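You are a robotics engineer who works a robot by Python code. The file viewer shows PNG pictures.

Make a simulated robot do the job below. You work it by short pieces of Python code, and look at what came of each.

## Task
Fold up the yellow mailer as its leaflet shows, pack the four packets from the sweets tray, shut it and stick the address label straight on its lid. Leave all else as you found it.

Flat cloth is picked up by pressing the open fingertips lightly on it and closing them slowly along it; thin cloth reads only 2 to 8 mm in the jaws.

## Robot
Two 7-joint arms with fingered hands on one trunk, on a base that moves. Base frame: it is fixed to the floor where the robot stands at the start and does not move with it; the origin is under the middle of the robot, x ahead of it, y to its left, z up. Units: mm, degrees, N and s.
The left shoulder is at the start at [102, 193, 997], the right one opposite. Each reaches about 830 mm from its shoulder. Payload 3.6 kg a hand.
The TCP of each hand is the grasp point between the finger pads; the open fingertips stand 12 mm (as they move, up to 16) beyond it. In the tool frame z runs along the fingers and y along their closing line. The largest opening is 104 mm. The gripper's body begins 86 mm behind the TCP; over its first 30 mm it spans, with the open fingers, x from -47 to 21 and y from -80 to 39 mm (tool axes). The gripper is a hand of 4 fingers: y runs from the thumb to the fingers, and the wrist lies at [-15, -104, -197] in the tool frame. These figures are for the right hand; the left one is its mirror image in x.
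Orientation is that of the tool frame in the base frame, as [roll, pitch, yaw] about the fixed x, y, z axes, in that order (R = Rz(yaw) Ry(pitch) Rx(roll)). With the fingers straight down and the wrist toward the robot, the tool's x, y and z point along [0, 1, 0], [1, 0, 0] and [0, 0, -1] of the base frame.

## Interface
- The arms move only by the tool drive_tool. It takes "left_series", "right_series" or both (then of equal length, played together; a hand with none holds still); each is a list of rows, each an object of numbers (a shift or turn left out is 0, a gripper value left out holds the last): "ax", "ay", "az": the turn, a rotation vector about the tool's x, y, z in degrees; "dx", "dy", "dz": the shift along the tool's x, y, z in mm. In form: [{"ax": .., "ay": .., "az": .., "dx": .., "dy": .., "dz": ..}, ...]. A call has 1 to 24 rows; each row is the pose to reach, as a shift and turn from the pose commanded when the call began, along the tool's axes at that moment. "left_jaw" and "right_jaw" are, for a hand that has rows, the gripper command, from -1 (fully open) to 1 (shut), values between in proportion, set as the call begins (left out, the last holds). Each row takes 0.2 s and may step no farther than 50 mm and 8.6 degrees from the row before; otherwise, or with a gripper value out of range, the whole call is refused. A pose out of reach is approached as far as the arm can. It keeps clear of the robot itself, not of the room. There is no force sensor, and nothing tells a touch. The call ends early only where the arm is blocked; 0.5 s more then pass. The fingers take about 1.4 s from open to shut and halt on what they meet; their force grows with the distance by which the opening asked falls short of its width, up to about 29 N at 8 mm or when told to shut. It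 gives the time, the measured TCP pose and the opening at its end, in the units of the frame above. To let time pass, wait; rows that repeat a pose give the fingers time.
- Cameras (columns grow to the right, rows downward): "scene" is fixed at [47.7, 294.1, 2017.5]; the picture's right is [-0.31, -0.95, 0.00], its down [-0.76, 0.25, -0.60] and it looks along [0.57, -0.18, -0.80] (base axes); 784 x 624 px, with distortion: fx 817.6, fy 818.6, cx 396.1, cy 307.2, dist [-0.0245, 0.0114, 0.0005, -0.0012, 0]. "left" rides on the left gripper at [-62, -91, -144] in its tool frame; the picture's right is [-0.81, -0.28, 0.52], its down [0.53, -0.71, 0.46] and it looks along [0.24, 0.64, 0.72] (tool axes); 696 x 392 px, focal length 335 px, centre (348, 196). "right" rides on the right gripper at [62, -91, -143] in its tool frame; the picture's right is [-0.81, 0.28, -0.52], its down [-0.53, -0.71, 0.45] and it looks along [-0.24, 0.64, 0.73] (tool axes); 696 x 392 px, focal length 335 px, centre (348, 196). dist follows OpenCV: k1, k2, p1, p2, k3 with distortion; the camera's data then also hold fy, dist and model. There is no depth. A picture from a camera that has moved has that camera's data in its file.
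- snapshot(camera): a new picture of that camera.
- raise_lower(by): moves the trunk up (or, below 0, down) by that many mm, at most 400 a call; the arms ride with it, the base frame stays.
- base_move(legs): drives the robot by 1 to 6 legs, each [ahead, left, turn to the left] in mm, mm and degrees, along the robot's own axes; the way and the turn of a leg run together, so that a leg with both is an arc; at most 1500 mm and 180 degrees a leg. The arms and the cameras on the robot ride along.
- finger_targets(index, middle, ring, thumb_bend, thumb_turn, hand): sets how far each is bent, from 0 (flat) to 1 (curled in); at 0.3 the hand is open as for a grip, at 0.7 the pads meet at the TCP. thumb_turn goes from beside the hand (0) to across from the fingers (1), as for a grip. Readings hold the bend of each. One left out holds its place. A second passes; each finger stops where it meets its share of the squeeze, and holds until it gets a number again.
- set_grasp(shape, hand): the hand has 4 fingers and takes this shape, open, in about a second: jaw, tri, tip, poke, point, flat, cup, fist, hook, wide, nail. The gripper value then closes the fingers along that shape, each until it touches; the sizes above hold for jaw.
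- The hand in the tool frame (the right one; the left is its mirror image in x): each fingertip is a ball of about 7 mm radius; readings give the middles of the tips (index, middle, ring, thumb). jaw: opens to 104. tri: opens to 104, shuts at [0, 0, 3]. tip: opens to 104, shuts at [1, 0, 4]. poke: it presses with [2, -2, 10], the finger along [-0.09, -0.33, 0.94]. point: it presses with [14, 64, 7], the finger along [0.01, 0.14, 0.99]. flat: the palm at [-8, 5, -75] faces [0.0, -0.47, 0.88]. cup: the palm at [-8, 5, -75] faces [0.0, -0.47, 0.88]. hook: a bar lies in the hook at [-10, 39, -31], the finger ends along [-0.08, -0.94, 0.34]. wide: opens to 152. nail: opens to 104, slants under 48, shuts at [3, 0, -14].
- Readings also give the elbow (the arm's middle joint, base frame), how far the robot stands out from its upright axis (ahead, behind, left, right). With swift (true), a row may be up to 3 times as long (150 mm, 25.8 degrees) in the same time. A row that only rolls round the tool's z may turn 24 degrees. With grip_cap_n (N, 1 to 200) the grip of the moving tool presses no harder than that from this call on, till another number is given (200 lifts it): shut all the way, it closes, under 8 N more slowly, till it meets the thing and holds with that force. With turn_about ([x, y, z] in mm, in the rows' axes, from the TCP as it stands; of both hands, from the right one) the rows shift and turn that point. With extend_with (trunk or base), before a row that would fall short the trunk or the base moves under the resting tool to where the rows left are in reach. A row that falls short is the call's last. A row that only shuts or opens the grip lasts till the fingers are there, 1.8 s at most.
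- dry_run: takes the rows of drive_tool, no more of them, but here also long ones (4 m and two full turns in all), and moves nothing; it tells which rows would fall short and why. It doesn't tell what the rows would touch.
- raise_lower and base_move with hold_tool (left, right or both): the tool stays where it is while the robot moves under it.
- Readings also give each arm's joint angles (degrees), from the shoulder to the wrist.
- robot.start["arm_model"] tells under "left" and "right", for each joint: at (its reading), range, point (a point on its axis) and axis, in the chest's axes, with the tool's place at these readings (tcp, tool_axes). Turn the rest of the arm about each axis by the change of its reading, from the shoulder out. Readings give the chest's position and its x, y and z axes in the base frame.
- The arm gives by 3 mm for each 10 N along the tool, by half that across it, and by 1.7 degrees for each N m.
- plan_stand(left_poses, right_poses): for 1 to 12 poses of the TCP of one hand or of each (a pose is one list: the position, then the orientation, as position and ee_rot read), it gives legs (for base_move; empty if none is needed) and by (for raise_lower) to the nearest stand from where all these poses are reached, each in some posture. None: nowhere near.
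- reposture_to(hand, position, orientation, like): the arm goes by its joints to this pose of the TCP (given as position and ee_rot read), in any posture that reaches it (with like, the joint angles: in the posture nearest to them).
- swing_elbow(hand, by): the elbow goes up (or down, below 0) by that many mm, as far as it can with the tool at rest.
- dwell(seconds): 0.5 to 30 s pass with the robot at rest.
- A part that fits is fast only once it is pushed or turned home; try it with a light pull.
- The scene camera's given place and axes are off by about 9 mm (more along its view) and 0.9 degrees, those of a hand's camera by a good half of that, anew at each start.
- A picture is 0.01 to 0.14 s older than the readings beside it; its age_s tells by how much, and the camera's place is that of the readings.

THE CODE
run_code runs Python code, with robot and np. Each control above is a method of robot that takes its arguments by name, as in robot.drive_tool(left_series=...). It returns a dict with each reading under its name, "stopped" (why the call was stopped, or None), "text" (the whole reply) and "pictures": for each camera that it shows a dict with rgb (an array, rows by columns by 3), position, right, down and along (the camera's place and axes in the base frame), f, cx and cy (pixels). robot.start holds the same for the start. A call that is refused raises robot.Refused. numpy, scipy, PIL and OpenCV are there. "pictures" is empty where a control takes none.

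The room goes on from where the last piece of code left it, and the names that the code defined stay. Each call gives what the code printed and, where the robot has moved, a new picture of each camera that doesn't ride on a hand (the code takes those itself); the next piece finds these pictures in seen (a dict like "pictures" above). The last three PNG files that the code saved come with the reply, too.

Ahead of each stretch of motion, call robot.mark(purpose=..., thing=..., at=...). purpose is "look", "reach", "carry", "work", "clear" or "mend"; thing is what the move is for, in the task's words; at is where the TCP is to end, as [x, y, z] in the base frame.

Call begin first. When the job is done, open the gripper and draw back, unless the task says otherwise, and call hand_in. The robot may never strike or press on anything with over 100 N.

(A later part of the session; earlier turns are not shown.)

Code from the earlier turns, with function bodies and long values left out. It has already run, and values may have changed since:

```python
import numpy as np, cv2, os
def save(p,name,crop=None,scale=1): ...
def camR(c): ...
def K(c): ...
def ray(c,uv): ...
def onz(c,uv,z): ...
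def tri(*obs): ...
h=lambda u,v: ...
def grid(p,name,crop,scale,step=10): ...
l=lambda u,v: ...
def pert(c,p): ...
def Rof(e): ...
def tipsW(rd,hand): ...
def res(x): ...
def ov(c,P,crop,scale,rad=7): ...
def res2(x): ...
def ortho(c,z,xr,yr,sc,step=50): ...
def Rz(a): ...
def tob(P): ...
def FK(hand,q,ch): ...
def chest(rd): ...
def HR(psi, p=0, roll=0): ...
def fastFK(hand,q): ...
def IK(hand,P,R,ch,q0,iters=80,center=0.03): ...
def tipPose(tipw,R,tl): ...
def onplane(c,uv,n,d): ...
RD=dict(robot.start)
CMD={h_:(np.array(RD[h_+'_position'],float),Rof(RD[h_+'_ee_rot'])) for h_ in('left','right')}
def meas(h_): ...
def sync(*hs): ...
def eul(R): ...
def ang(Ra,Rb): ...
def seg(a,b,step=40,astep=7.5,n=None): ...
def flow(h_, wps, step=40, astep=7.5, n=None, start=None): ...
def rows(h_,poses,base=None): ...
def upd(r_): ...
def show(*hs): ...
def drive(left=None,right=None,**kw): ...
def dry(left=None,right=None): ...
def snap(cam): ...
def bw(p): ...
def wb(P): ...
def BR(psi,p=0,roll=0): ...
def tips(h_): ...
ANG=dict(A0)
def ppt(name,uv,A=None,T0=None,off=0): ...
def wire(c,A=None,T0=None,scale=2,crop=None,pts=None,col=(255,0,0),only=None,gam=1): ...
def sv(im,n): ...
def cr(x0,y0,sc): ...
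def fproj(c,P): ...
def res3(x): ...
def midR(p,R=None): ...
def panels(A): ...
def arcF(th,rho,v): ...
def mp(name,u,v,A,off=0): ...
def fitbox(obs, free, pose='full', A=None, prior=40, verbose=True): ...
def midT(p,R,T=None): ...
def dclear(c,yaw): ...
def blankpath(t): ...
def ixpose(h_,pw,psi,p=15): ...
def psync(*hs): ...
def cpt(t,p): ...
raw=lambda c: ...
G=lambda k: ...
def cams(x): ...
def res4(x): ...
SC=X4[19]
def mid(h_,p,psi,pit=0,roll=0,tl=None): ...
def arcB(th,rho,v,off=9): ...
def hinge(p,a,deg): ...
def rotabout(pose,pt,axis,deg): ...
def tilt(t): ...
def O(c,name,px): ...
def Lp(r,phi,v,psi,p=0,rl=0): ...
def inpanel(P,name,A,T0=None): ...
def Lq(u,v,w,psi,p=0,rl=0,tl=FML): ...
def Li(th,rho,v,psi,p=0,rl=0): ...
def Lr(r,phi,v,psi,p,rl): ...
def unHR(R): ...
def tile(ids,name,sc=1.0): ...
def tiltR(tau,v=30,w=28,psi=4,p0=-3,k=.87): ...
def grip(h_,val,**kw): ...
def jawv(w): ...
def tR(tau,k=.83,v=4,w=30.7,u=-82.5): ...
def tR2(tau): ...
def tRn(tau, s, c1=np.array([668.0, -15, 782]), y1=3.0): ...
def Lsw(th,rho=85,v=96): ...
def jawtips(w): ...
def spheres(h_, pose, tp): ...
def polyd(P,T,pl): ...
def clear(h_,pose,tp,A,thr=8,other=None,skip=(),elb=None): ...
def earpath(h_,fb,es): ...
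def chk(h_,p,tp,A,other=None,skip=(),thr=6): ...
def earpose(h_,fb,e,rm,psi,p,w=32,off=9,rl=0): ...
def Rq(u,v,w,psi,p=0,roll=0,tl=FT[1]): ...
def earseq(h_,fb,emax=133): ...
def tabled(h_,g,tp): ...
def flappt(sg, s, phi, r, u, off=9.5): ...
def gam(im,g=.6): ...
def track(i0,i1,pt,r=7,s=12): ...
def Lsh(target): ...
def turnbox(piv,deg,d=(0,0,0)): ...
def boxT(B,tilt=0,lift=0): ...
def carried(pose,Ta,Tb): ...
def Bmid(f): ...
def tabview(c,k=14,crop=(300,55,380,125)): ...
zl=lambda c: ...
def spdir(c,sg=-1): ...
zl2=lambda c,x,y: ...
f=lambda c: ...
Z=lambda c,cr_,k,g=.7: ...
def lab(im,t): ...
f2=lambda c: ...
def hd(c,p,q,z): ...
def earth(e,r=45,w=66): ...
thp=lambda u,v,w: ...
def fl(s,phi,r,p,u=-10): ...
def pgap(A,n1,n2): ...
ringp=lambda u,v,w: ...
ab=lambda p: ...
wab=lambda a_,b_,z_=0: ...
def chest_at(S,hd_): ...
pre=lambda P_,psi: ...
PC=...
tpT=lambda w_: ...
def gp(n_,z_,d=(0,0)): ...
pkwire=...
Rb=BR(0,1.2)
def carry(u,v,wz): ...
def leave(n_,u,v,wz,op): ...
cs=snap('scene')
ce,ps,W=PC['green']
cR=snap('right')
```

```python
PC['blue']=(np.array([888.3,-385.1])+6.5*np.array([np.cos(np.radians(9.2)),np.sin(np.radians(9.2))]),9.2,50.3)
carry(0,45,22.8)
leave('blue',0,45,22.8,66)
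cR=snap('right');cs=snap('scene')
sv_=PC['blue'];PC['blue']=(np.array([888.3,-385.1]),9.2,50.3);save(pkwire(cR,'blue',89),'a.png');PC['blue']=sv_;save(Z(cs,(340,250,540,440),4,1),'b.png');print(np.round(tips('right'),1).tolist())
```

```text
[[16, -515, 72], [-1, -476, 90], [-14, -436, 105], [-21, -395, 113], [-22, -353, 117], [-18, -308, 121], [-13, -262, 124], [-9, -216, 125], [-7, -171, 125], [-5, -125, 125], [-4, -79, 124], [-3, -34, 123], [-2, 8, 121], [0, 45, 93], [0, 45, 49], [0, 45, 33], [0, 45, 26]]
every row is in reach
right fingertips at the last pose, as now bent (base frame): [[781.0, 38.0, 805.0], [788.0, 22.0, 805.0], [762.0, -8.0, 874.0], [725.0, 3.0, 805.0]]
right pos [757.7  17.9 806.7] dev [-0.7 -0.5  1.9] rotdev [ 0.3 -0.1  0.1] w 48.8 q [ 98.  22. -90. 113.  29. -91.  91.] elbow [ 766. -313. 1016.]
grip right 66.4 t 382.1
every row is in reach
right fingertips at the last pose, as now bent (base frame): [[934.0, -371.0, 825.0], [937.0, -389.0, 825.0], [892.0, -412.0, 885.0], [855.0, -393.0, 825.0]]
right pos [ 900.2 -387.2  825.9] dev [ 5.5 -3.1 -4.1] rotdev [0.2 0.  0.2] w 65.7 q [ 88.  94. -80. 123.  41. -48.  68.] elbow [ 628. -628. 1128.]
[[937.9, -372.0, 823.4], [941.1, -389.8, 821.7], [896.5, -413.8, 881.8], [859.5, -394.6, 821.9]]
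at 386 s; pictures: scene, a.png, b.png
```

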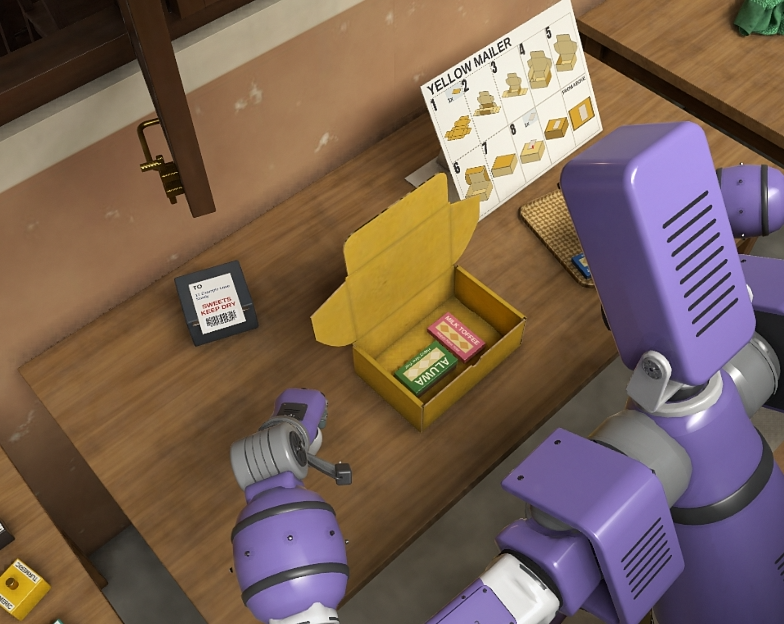

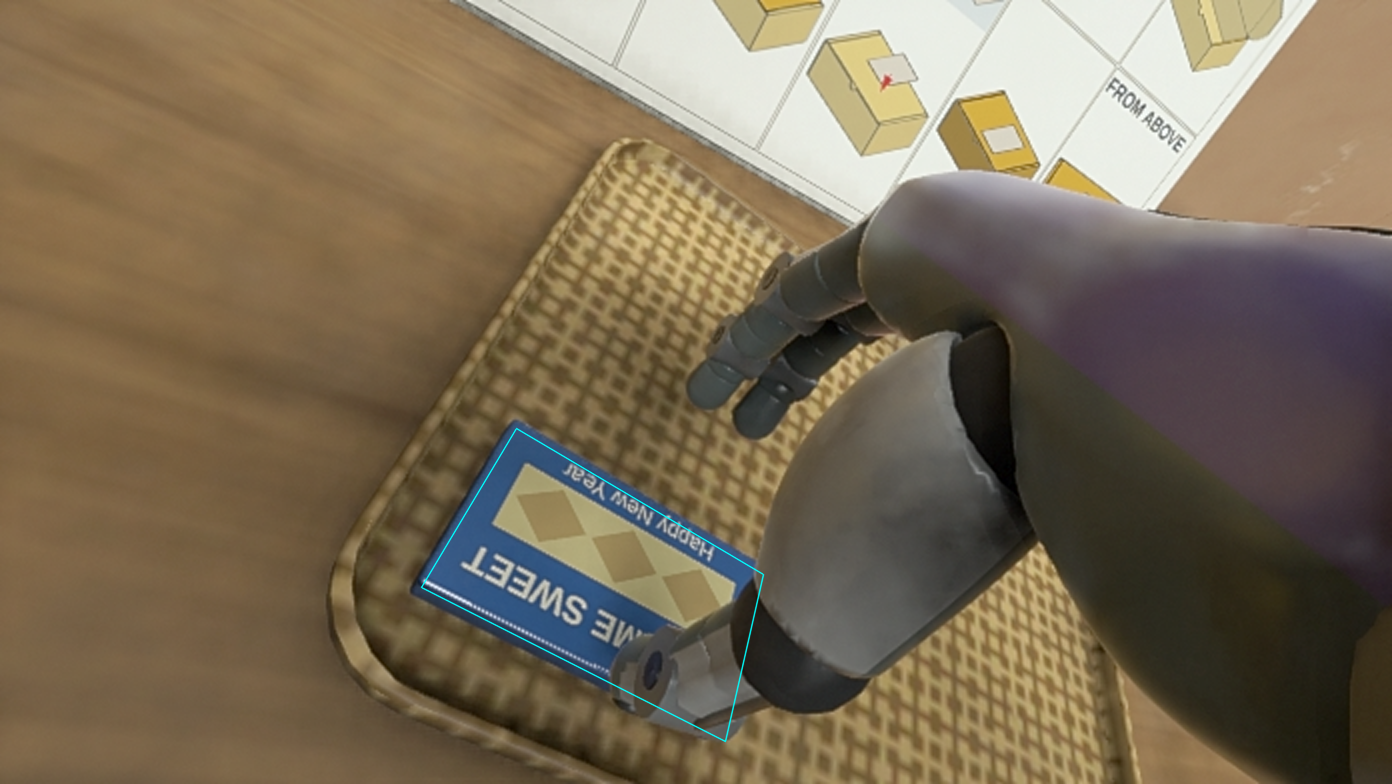

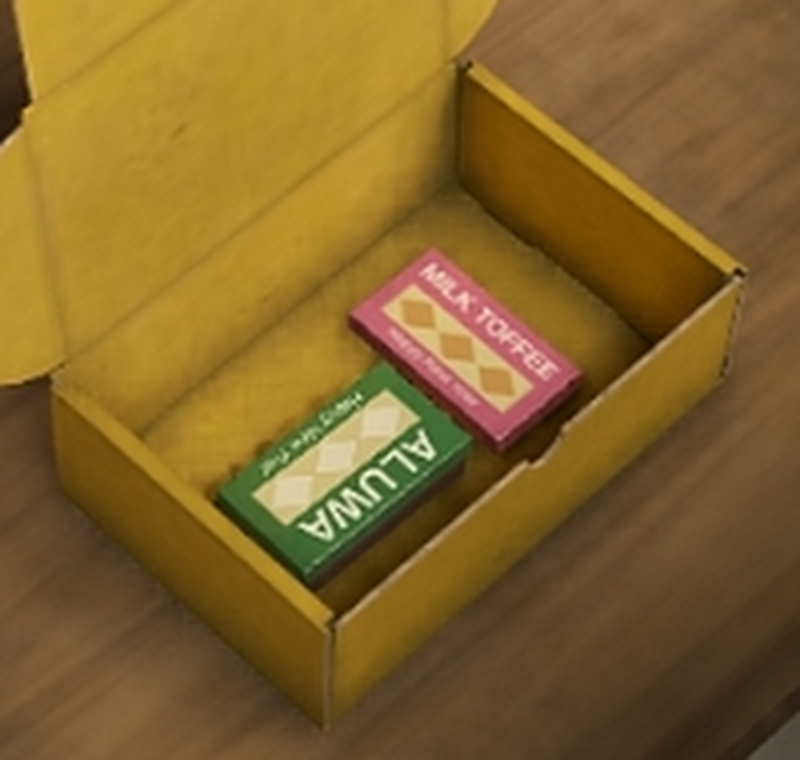

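```python
ce=np.array([889,-384.]);dd=np.array([np.cos(np.radians(9.2)),np.sin(np.radians(9.2))]);PC['blue']=(ce+6.0*dd,9.2,50.3)
psync('right');drive(right=[gp('blue',z_) for z_ in(817,809)]);show('right');print('thumb to packet centre',(tips('right')[3][:2]-ce)@dd)
psync('right');drive(right=[gp('blue',z_) for z_ in(801,795)]);show('right');print('thumb',(tips('right')[3][:2]-ce)@dd,np.round(tips('right'),1).tolist())
cR=snap('right');save(gam(cR['rgb'],.8),'a.png',scale=2)
```

```text
right pos [ 893.5 -384.3  810.2] dev [-1.4 -1.3  1.2] rotdev [0.2 0.  0.2] w 65.7 q [ 87.  92. -82. 123.  37. -48.  72.] elbow [ 629. -630. 1122.]
thumb to packet centre -36.92920307287713
right pos [ 894.6 -380.9  796. ] dev [-0.3  2.1  1. ] rotdev [0.2 0.  0.2] w 65.6 q [ 85.  91. -83. 122.  34. -47.  74.] elbow [ 637. -625. 1117.]
thumb -35.299757143144575 [[932.3, -365.7, 793.5], [935.5, -383.5, 791.8], [890.9, -407.5, 851.9], [853.9, -388.3, 792.0]]
at 387 s; pictures: scene, a.png
```

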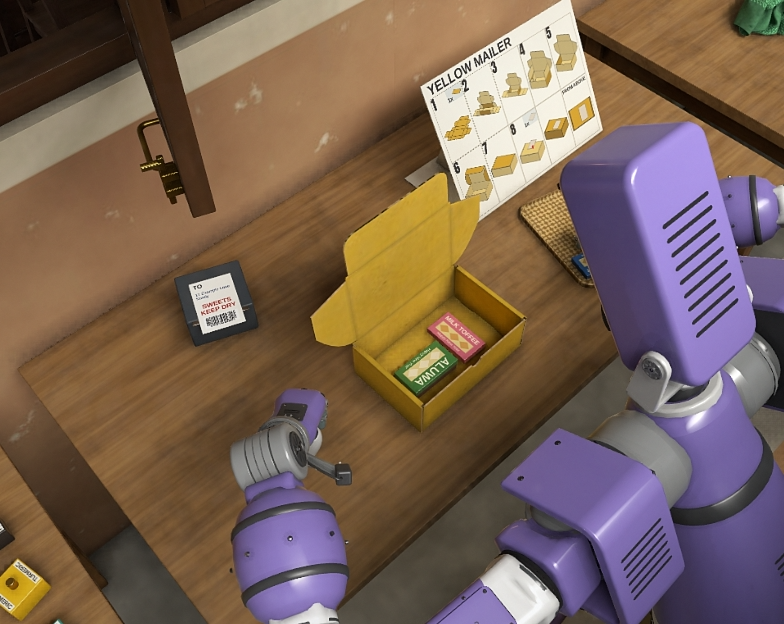

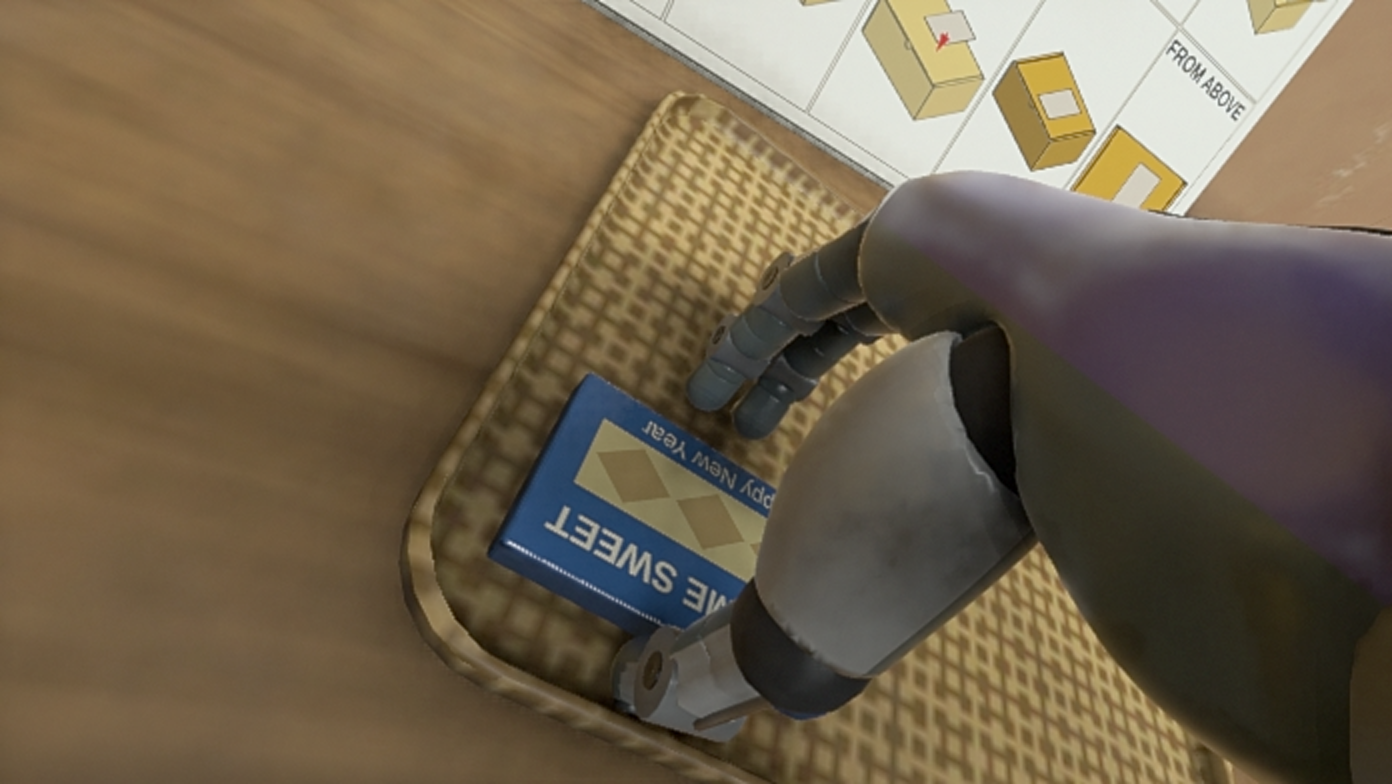

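```python
grip('right',1.0,grip_cap_n=10)
robot.mark(purpose='carry',thing='blue packet',at=bw([0,43,36]).tolist())
P0,R0=CMD['right'];drive(right=[(P0+[0,0,d_],R0) for d_ in(8,21,41)]);show('right')
cR=snap('right');save(gam(cR['rgb'],.8),'a.png',scale=2)
if 40<RD['right_gripper_width']<52:
    carry(0,43,35.2)
    cR=snap('right');cs=snap('scene');save(gam(cR['rgb'],.8),'c.png',scale=2);save(Z(cs,(340,250,540,440),4,1),'b.png')
```

```text
grip right 47.6 t 388.6
right pos [ 893.2 -381.5  836.1] dev [-1.7  1.5  0.1] rotdev [ 0.  -0.2  0.2] w 45.5 q [ 88.  94. -78. 125.  42. -50.  68.] elbow [ 622. -632. 1128.]
[[-35, -343, 86], [-26, -307, 107], [-17, -267, 117], [-11, -223, 124], [-6, -179, 125], [-4, -135, 125], [-3, -89, 124], [-3, -45, 123], [-2, -4, 122], [0, 39, 102], [0, 43, 61], [0, 43, 45], [0, 43, 38]]
every row is in reach
right fingertips at the last pose, as now bent (base frame): [[782.0, 36.0, 818.0], [788.0, 22.0, 818.0], [763.0, -8.0, 886.0], [728.0, 3.0, 818.0]]
right pos [758.5  15.5 820.4] dev [-0.8 -1.1  3.2] rotdev [ 0.6 -0.3 -0.1] w 45.2 q [ 99.  22. -90. 114.  30. -92.  91.] elbow [ 772. -313. 1018.]
at 393 s; pictures: scene, a.png, c.png, b.png
```

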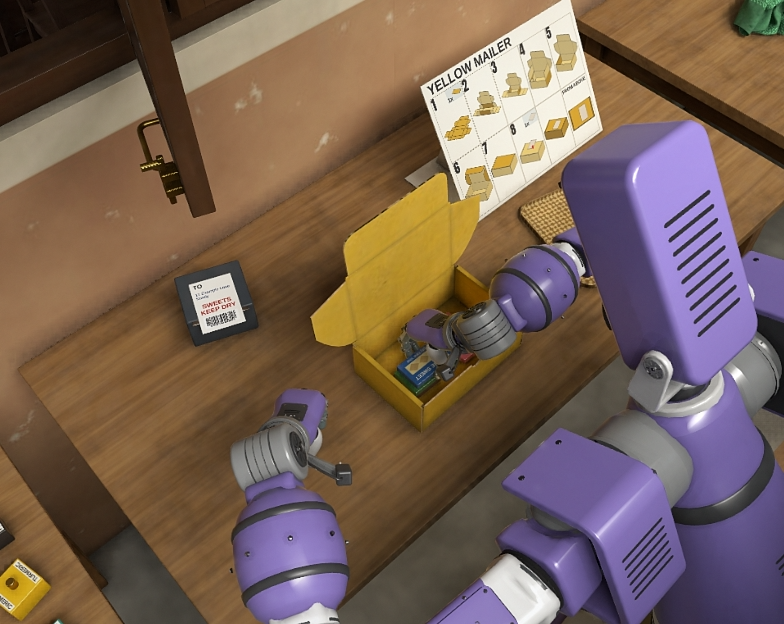

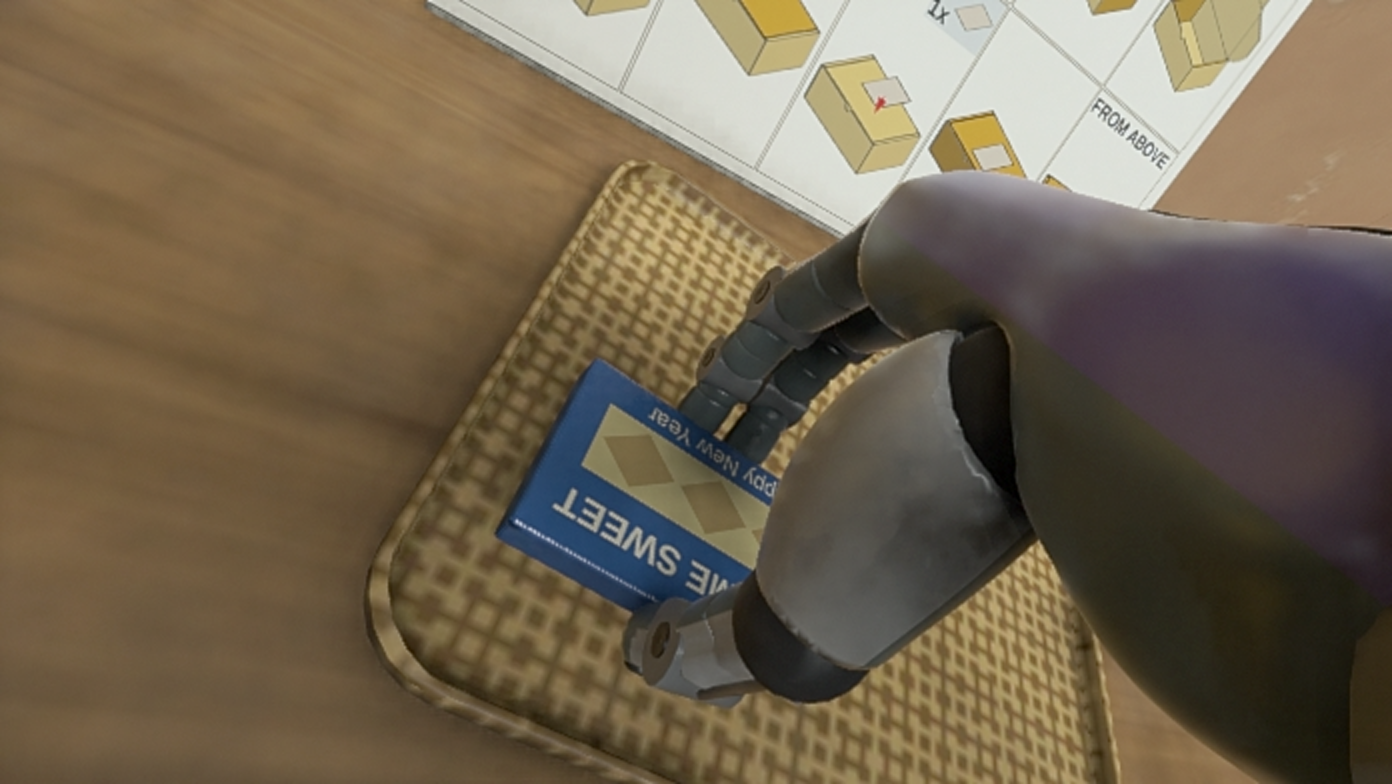

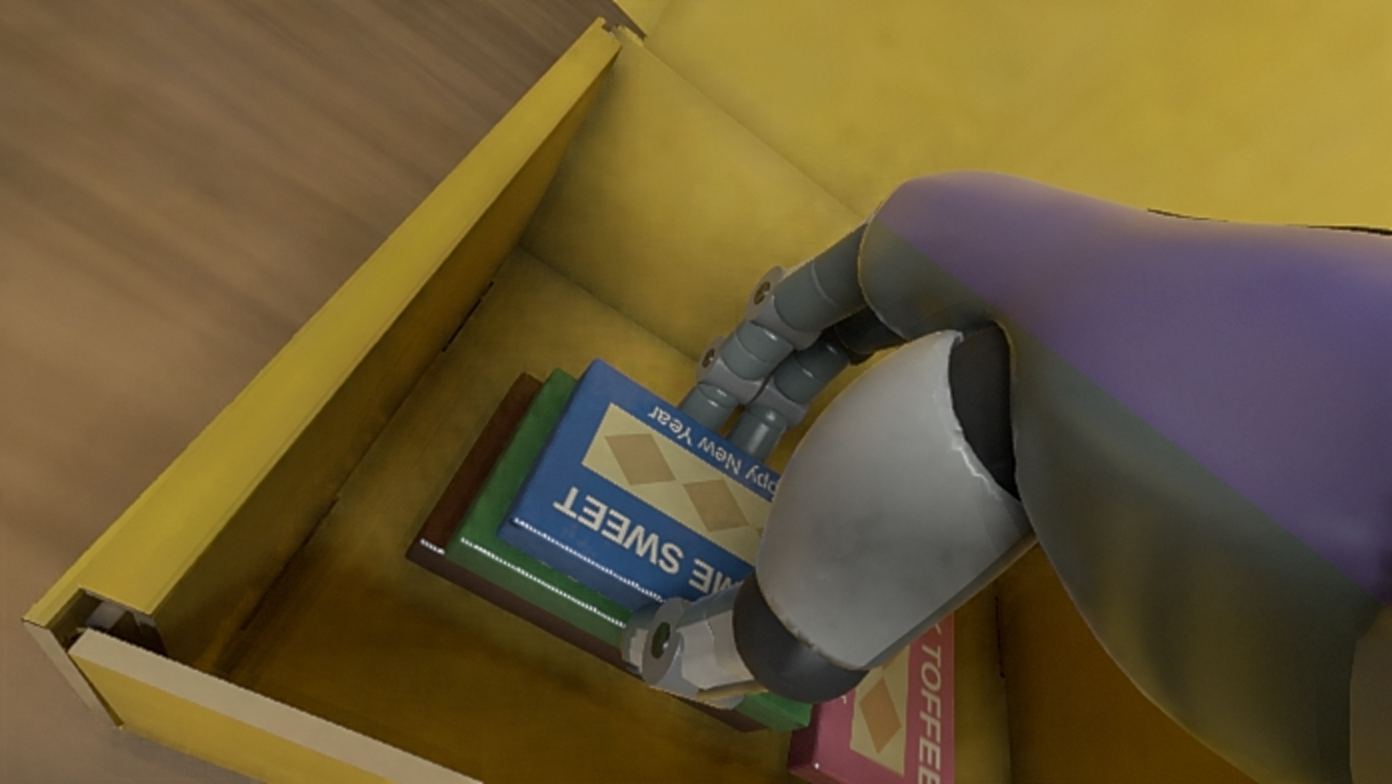

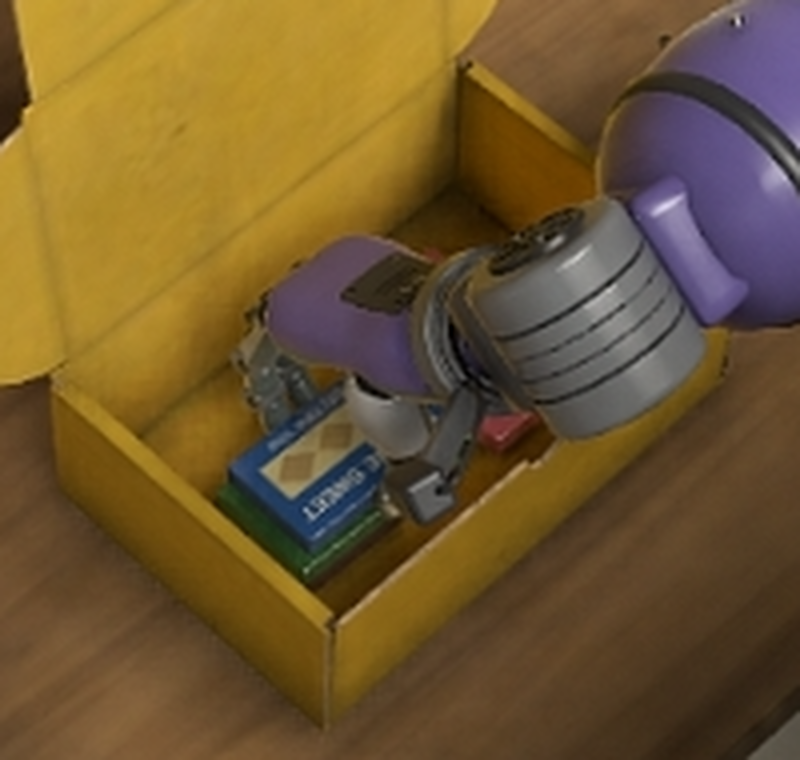

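```python
robot.mark(purpose='clear',thing='blue packet',at=bw([0,40,130]).tolist())
grip('right',jawv(62),grip_cap_n=200)
up=[(bw([0,43,50]),Rb),(bw([0,43,82]),Rb)]
pr=flow('right',[(bw([2,30,160]),BR(5,6)),(bw([15,12,270]),BR(8,14))],step=45,start=up[-1])
chk('right',up+pr,tpT(62),ANG,thr=10);t=dry(right=up+pr)
for P_,p_ in(([100,10,300],12),([106,10,338],15),([38,10,228],80),([60,10,280],45)):
    q,e,_=IK('right',bw(P_),BR(0,p_),chest(RD),RD['right_joint angles']);print(P_,np.round(q),round(e,1))
if 'every row' in t:
    robot.mark(purpose='reach',thing='tuck flap of the lid',at=bw([104,10,300]).tolist())
    drive(right=up+pr);show();cs=snap('scene');cR=snap('right');cL=snap('left')
    save(wire(cs,scale=3,crop=(290,150,600,450),only=['base','F','B','lid','wL','wR','tuck']),'b.png');save(wire(cR,gam=.8,only=['base','F','B','lid','wL','wR','tuck']),'a.png');save(wire(cL,gam=.8,only=['base','F','B','lid','wL','wR','tuck']),'c.png')
```

```text
grip right 60.9 t 394.5
every row is in reach
right fingertips at the last pose, as now bent (base frame): [[811.0, 24.0, 1056.0], [820.0, 9.0, 1056.0], [781.0, -36.0, 1103.0], [752.0, -25.0, 1038.0]]
[100, 10, 300] [133.  25. -82. 103.  56. -89.  76.] 0.0
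[106, 10, 338] [136.  25. -80. 101.  56. -90.  74.] 0.0
[38, 10, 228] [ 50.  19. -57. 122. -80. -61.  77.] 0.0
[60, 10, 280] [  89.   20.  -60.  131.  -12. -102.   59.] 0.0
left pos [588.2 241.6 980.5] dev [ 0.6 -0.3 -1.1] rotdev [-0.1  0.   0. ] w 39.7 q [ 90.  93. -53. 120. 112. -56. -26.] elbow [ 194.  287. 1145.]
right pos [ 782.2   -5.8 1050.3] dev [-3.7 -0.5 -1.7] rotdev [0.  0.1 0.1] w 60.8 q [ 120.   29.  -71.  126.   49. -100.   78.] elbow [ 791. -345. 1133.]
at 396 s; pictures: scene, b.png, a.png, c.png
```

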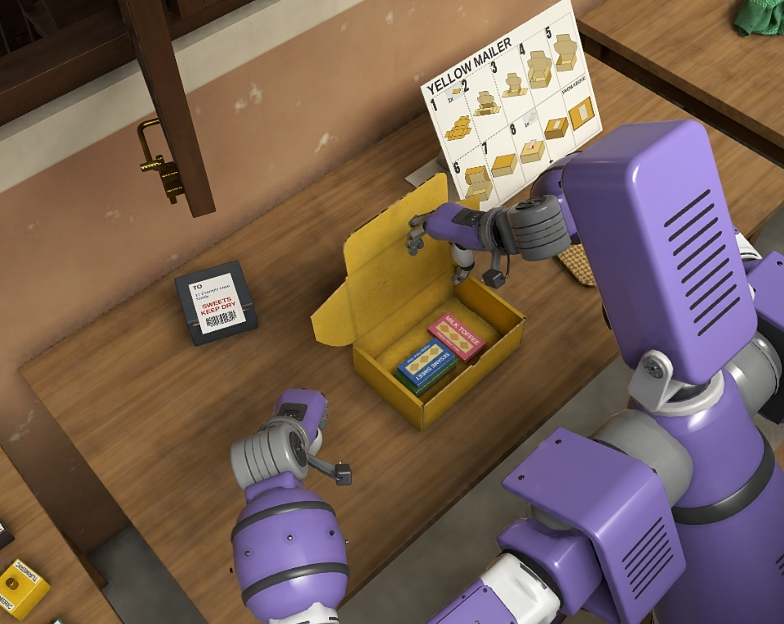

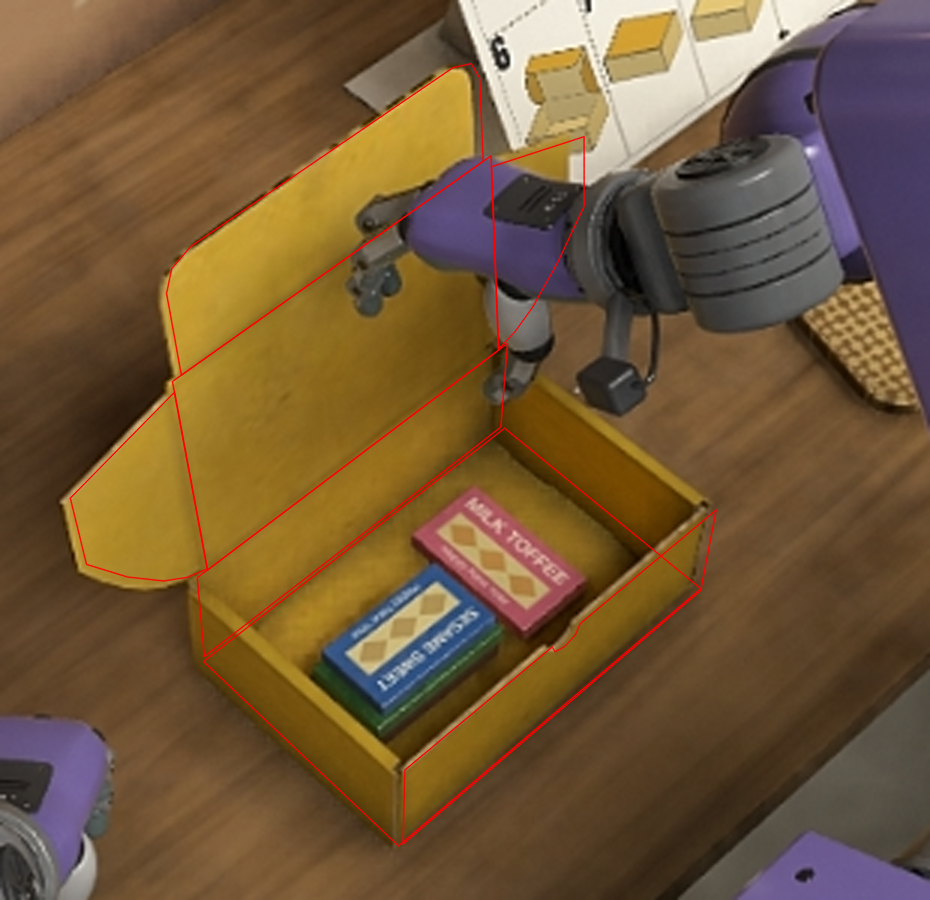

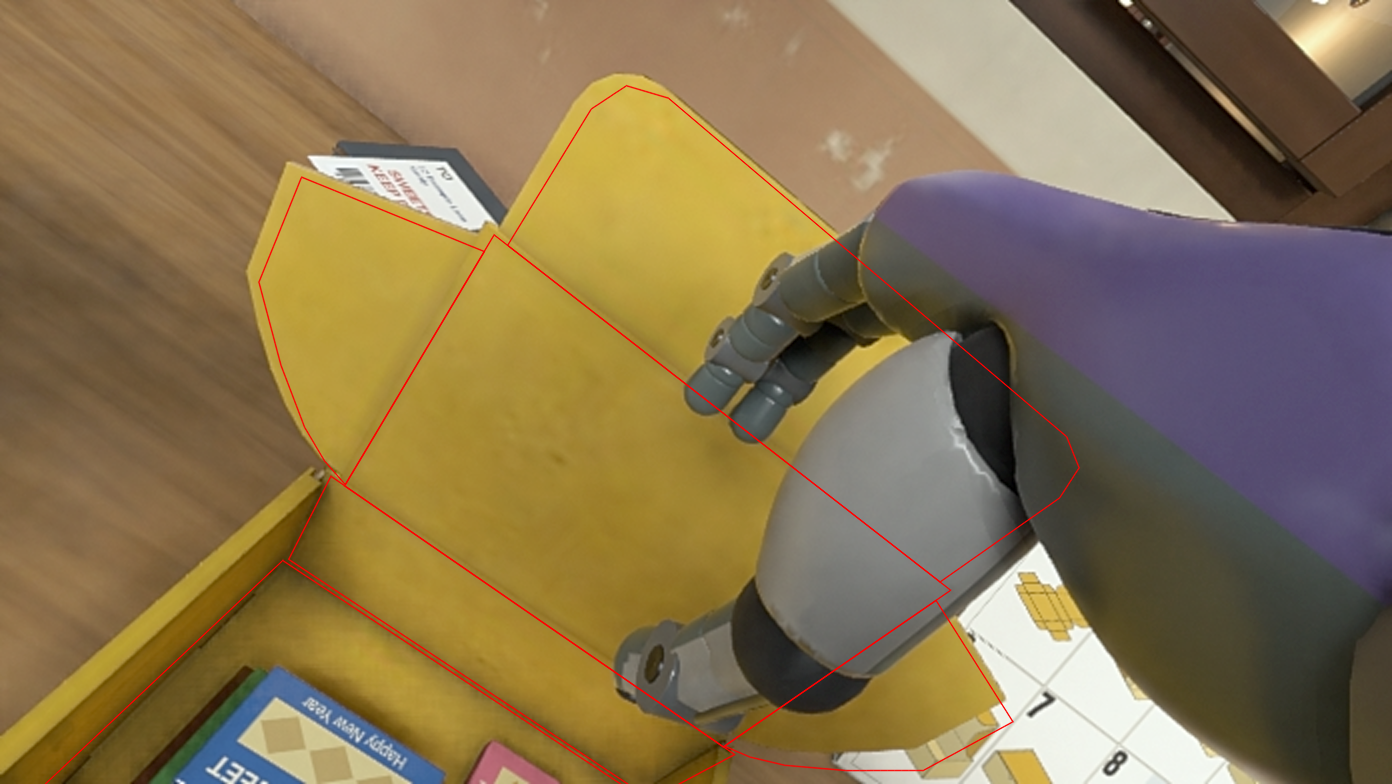

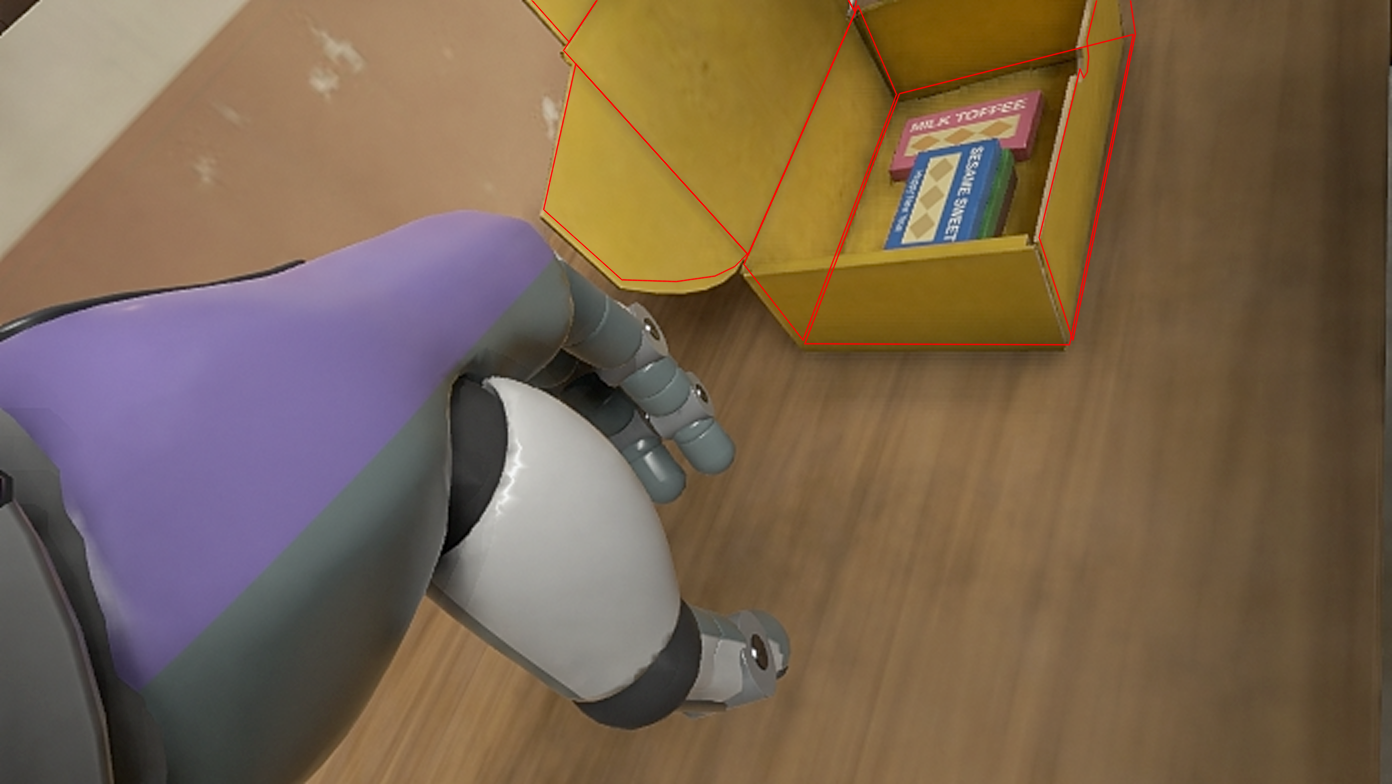

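```python
import inspect
cs=snap('scene');cR=snap('right');cL=snap('left')
save(wire(cs,scale=3,crop=[250,150,620,480],gam=.7),'a.png') if False else None
```

```text
at 396 s; pictures: none, as the robot has not moved
```

```python
save(wire(cs,scale=3,crop=[250,130,620,460],gam=.7),'a.png');save(wire(cR,scale=2,gam=.7),'b.png');save(wire(cL,scale=2,gam=.7),'c.png')
```

```text
at 396 s; pictures: a.png, b.png, c.png
```

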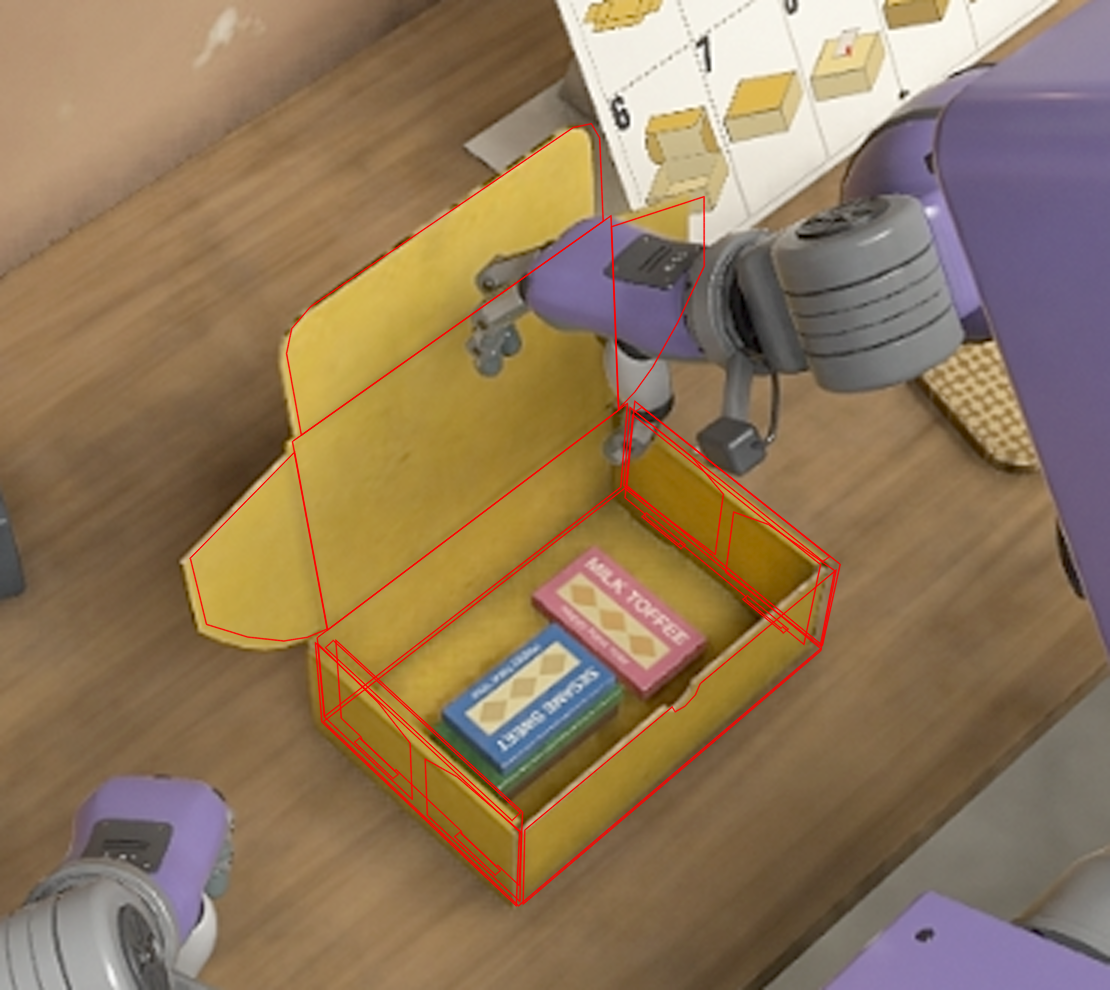

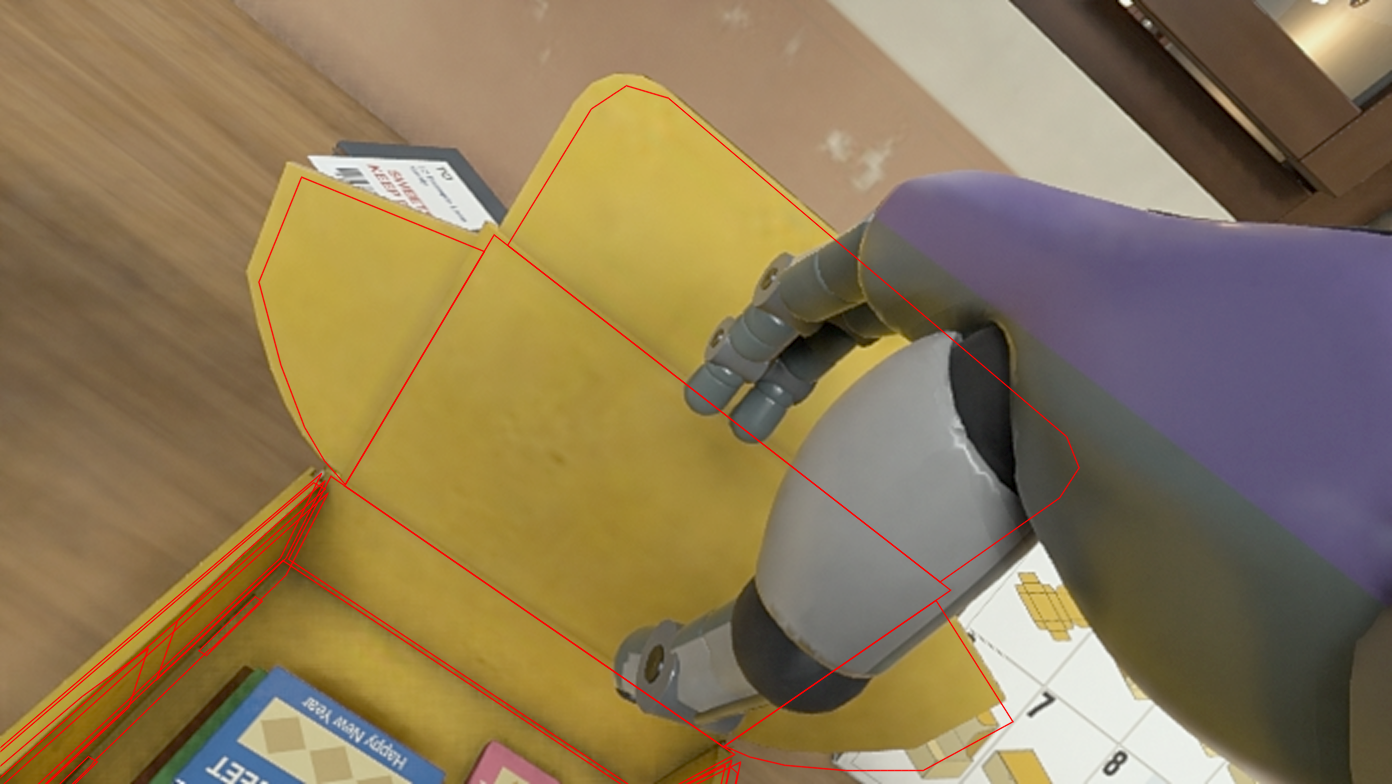

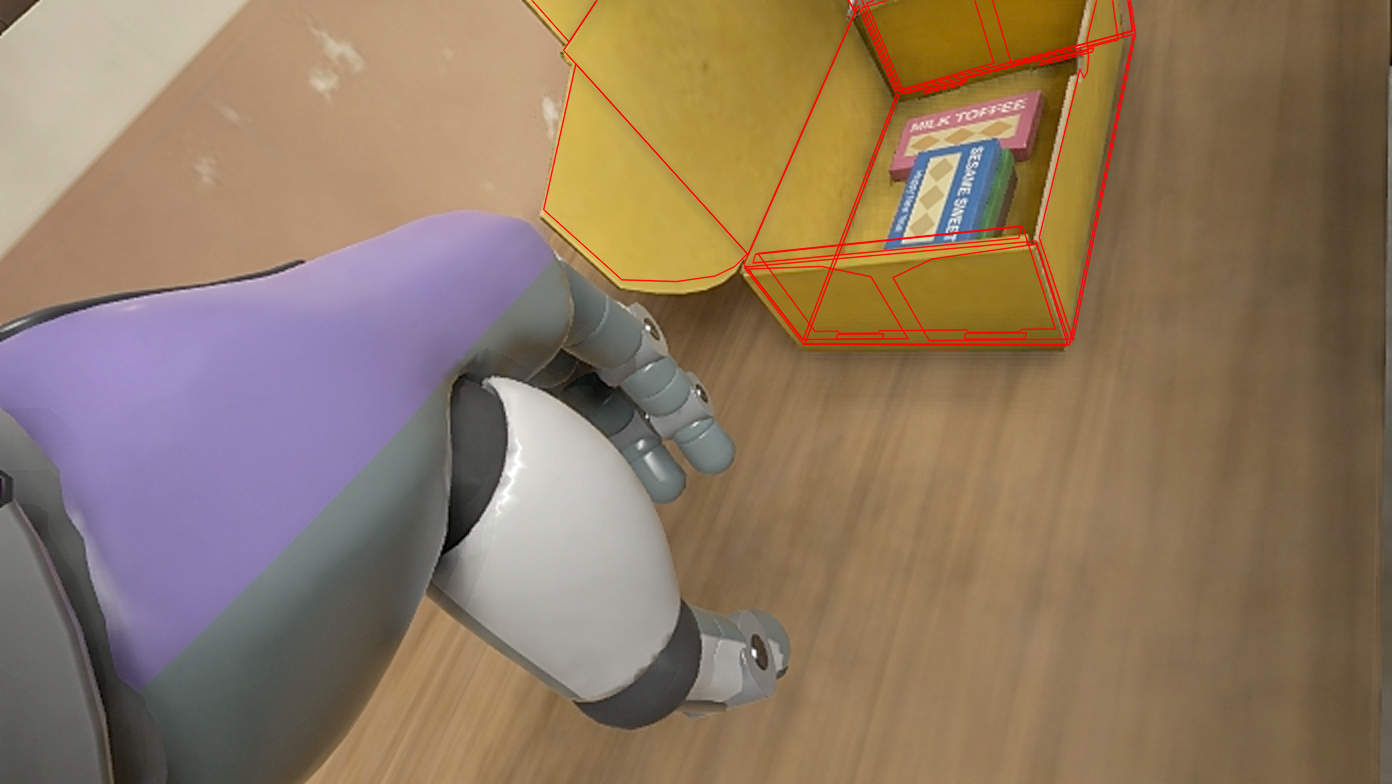

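```python
save(Z(cs,[290,150,550,450],4),'a.png');save(Z(cR,[100,20,400,330],4),'b.png');save(Z(cL,[250,0,600,200],4),'c.png')
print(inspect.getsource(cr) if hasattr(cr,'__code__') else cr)
for n,(T,pl) in panels(ANG).items():
    if n in('lid','tuck','wL','wR','F','B','sL','sR','p1L','p2L'): print(n,np.round(np.array(pl)/SC,1).tolist())
print(SC)
```

```text
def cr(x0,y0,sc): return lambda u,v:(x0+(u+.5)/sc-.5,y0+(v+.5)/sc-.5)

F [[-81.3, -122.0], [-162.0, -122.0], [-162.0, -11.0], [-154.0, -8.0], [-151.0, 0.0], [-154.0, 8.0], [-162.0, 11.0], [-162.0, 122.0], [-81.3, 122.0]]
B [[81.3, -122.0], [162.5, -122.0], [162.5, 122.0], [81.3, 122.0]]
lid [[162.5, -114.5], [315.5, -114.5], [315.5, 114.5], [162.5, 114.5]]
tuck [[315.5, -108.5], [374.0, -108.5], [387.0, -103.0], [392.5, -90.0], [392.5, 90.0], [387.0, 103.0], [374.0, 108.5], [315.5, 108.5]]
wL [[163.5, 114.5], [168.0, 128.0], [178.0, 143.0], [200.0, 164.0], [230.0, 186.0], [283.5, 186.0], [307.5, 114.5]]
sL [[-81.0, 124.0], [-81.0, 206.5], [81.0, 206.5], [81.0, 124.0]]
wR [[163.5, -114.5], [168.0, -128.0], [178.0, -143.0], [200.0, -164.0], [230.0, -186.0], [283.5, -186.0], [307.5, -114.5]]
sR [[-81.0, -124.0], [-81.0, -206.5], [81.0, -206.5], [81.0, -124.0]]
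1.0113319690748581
at 396 s; pictures: a.png, b.png, c.png
```

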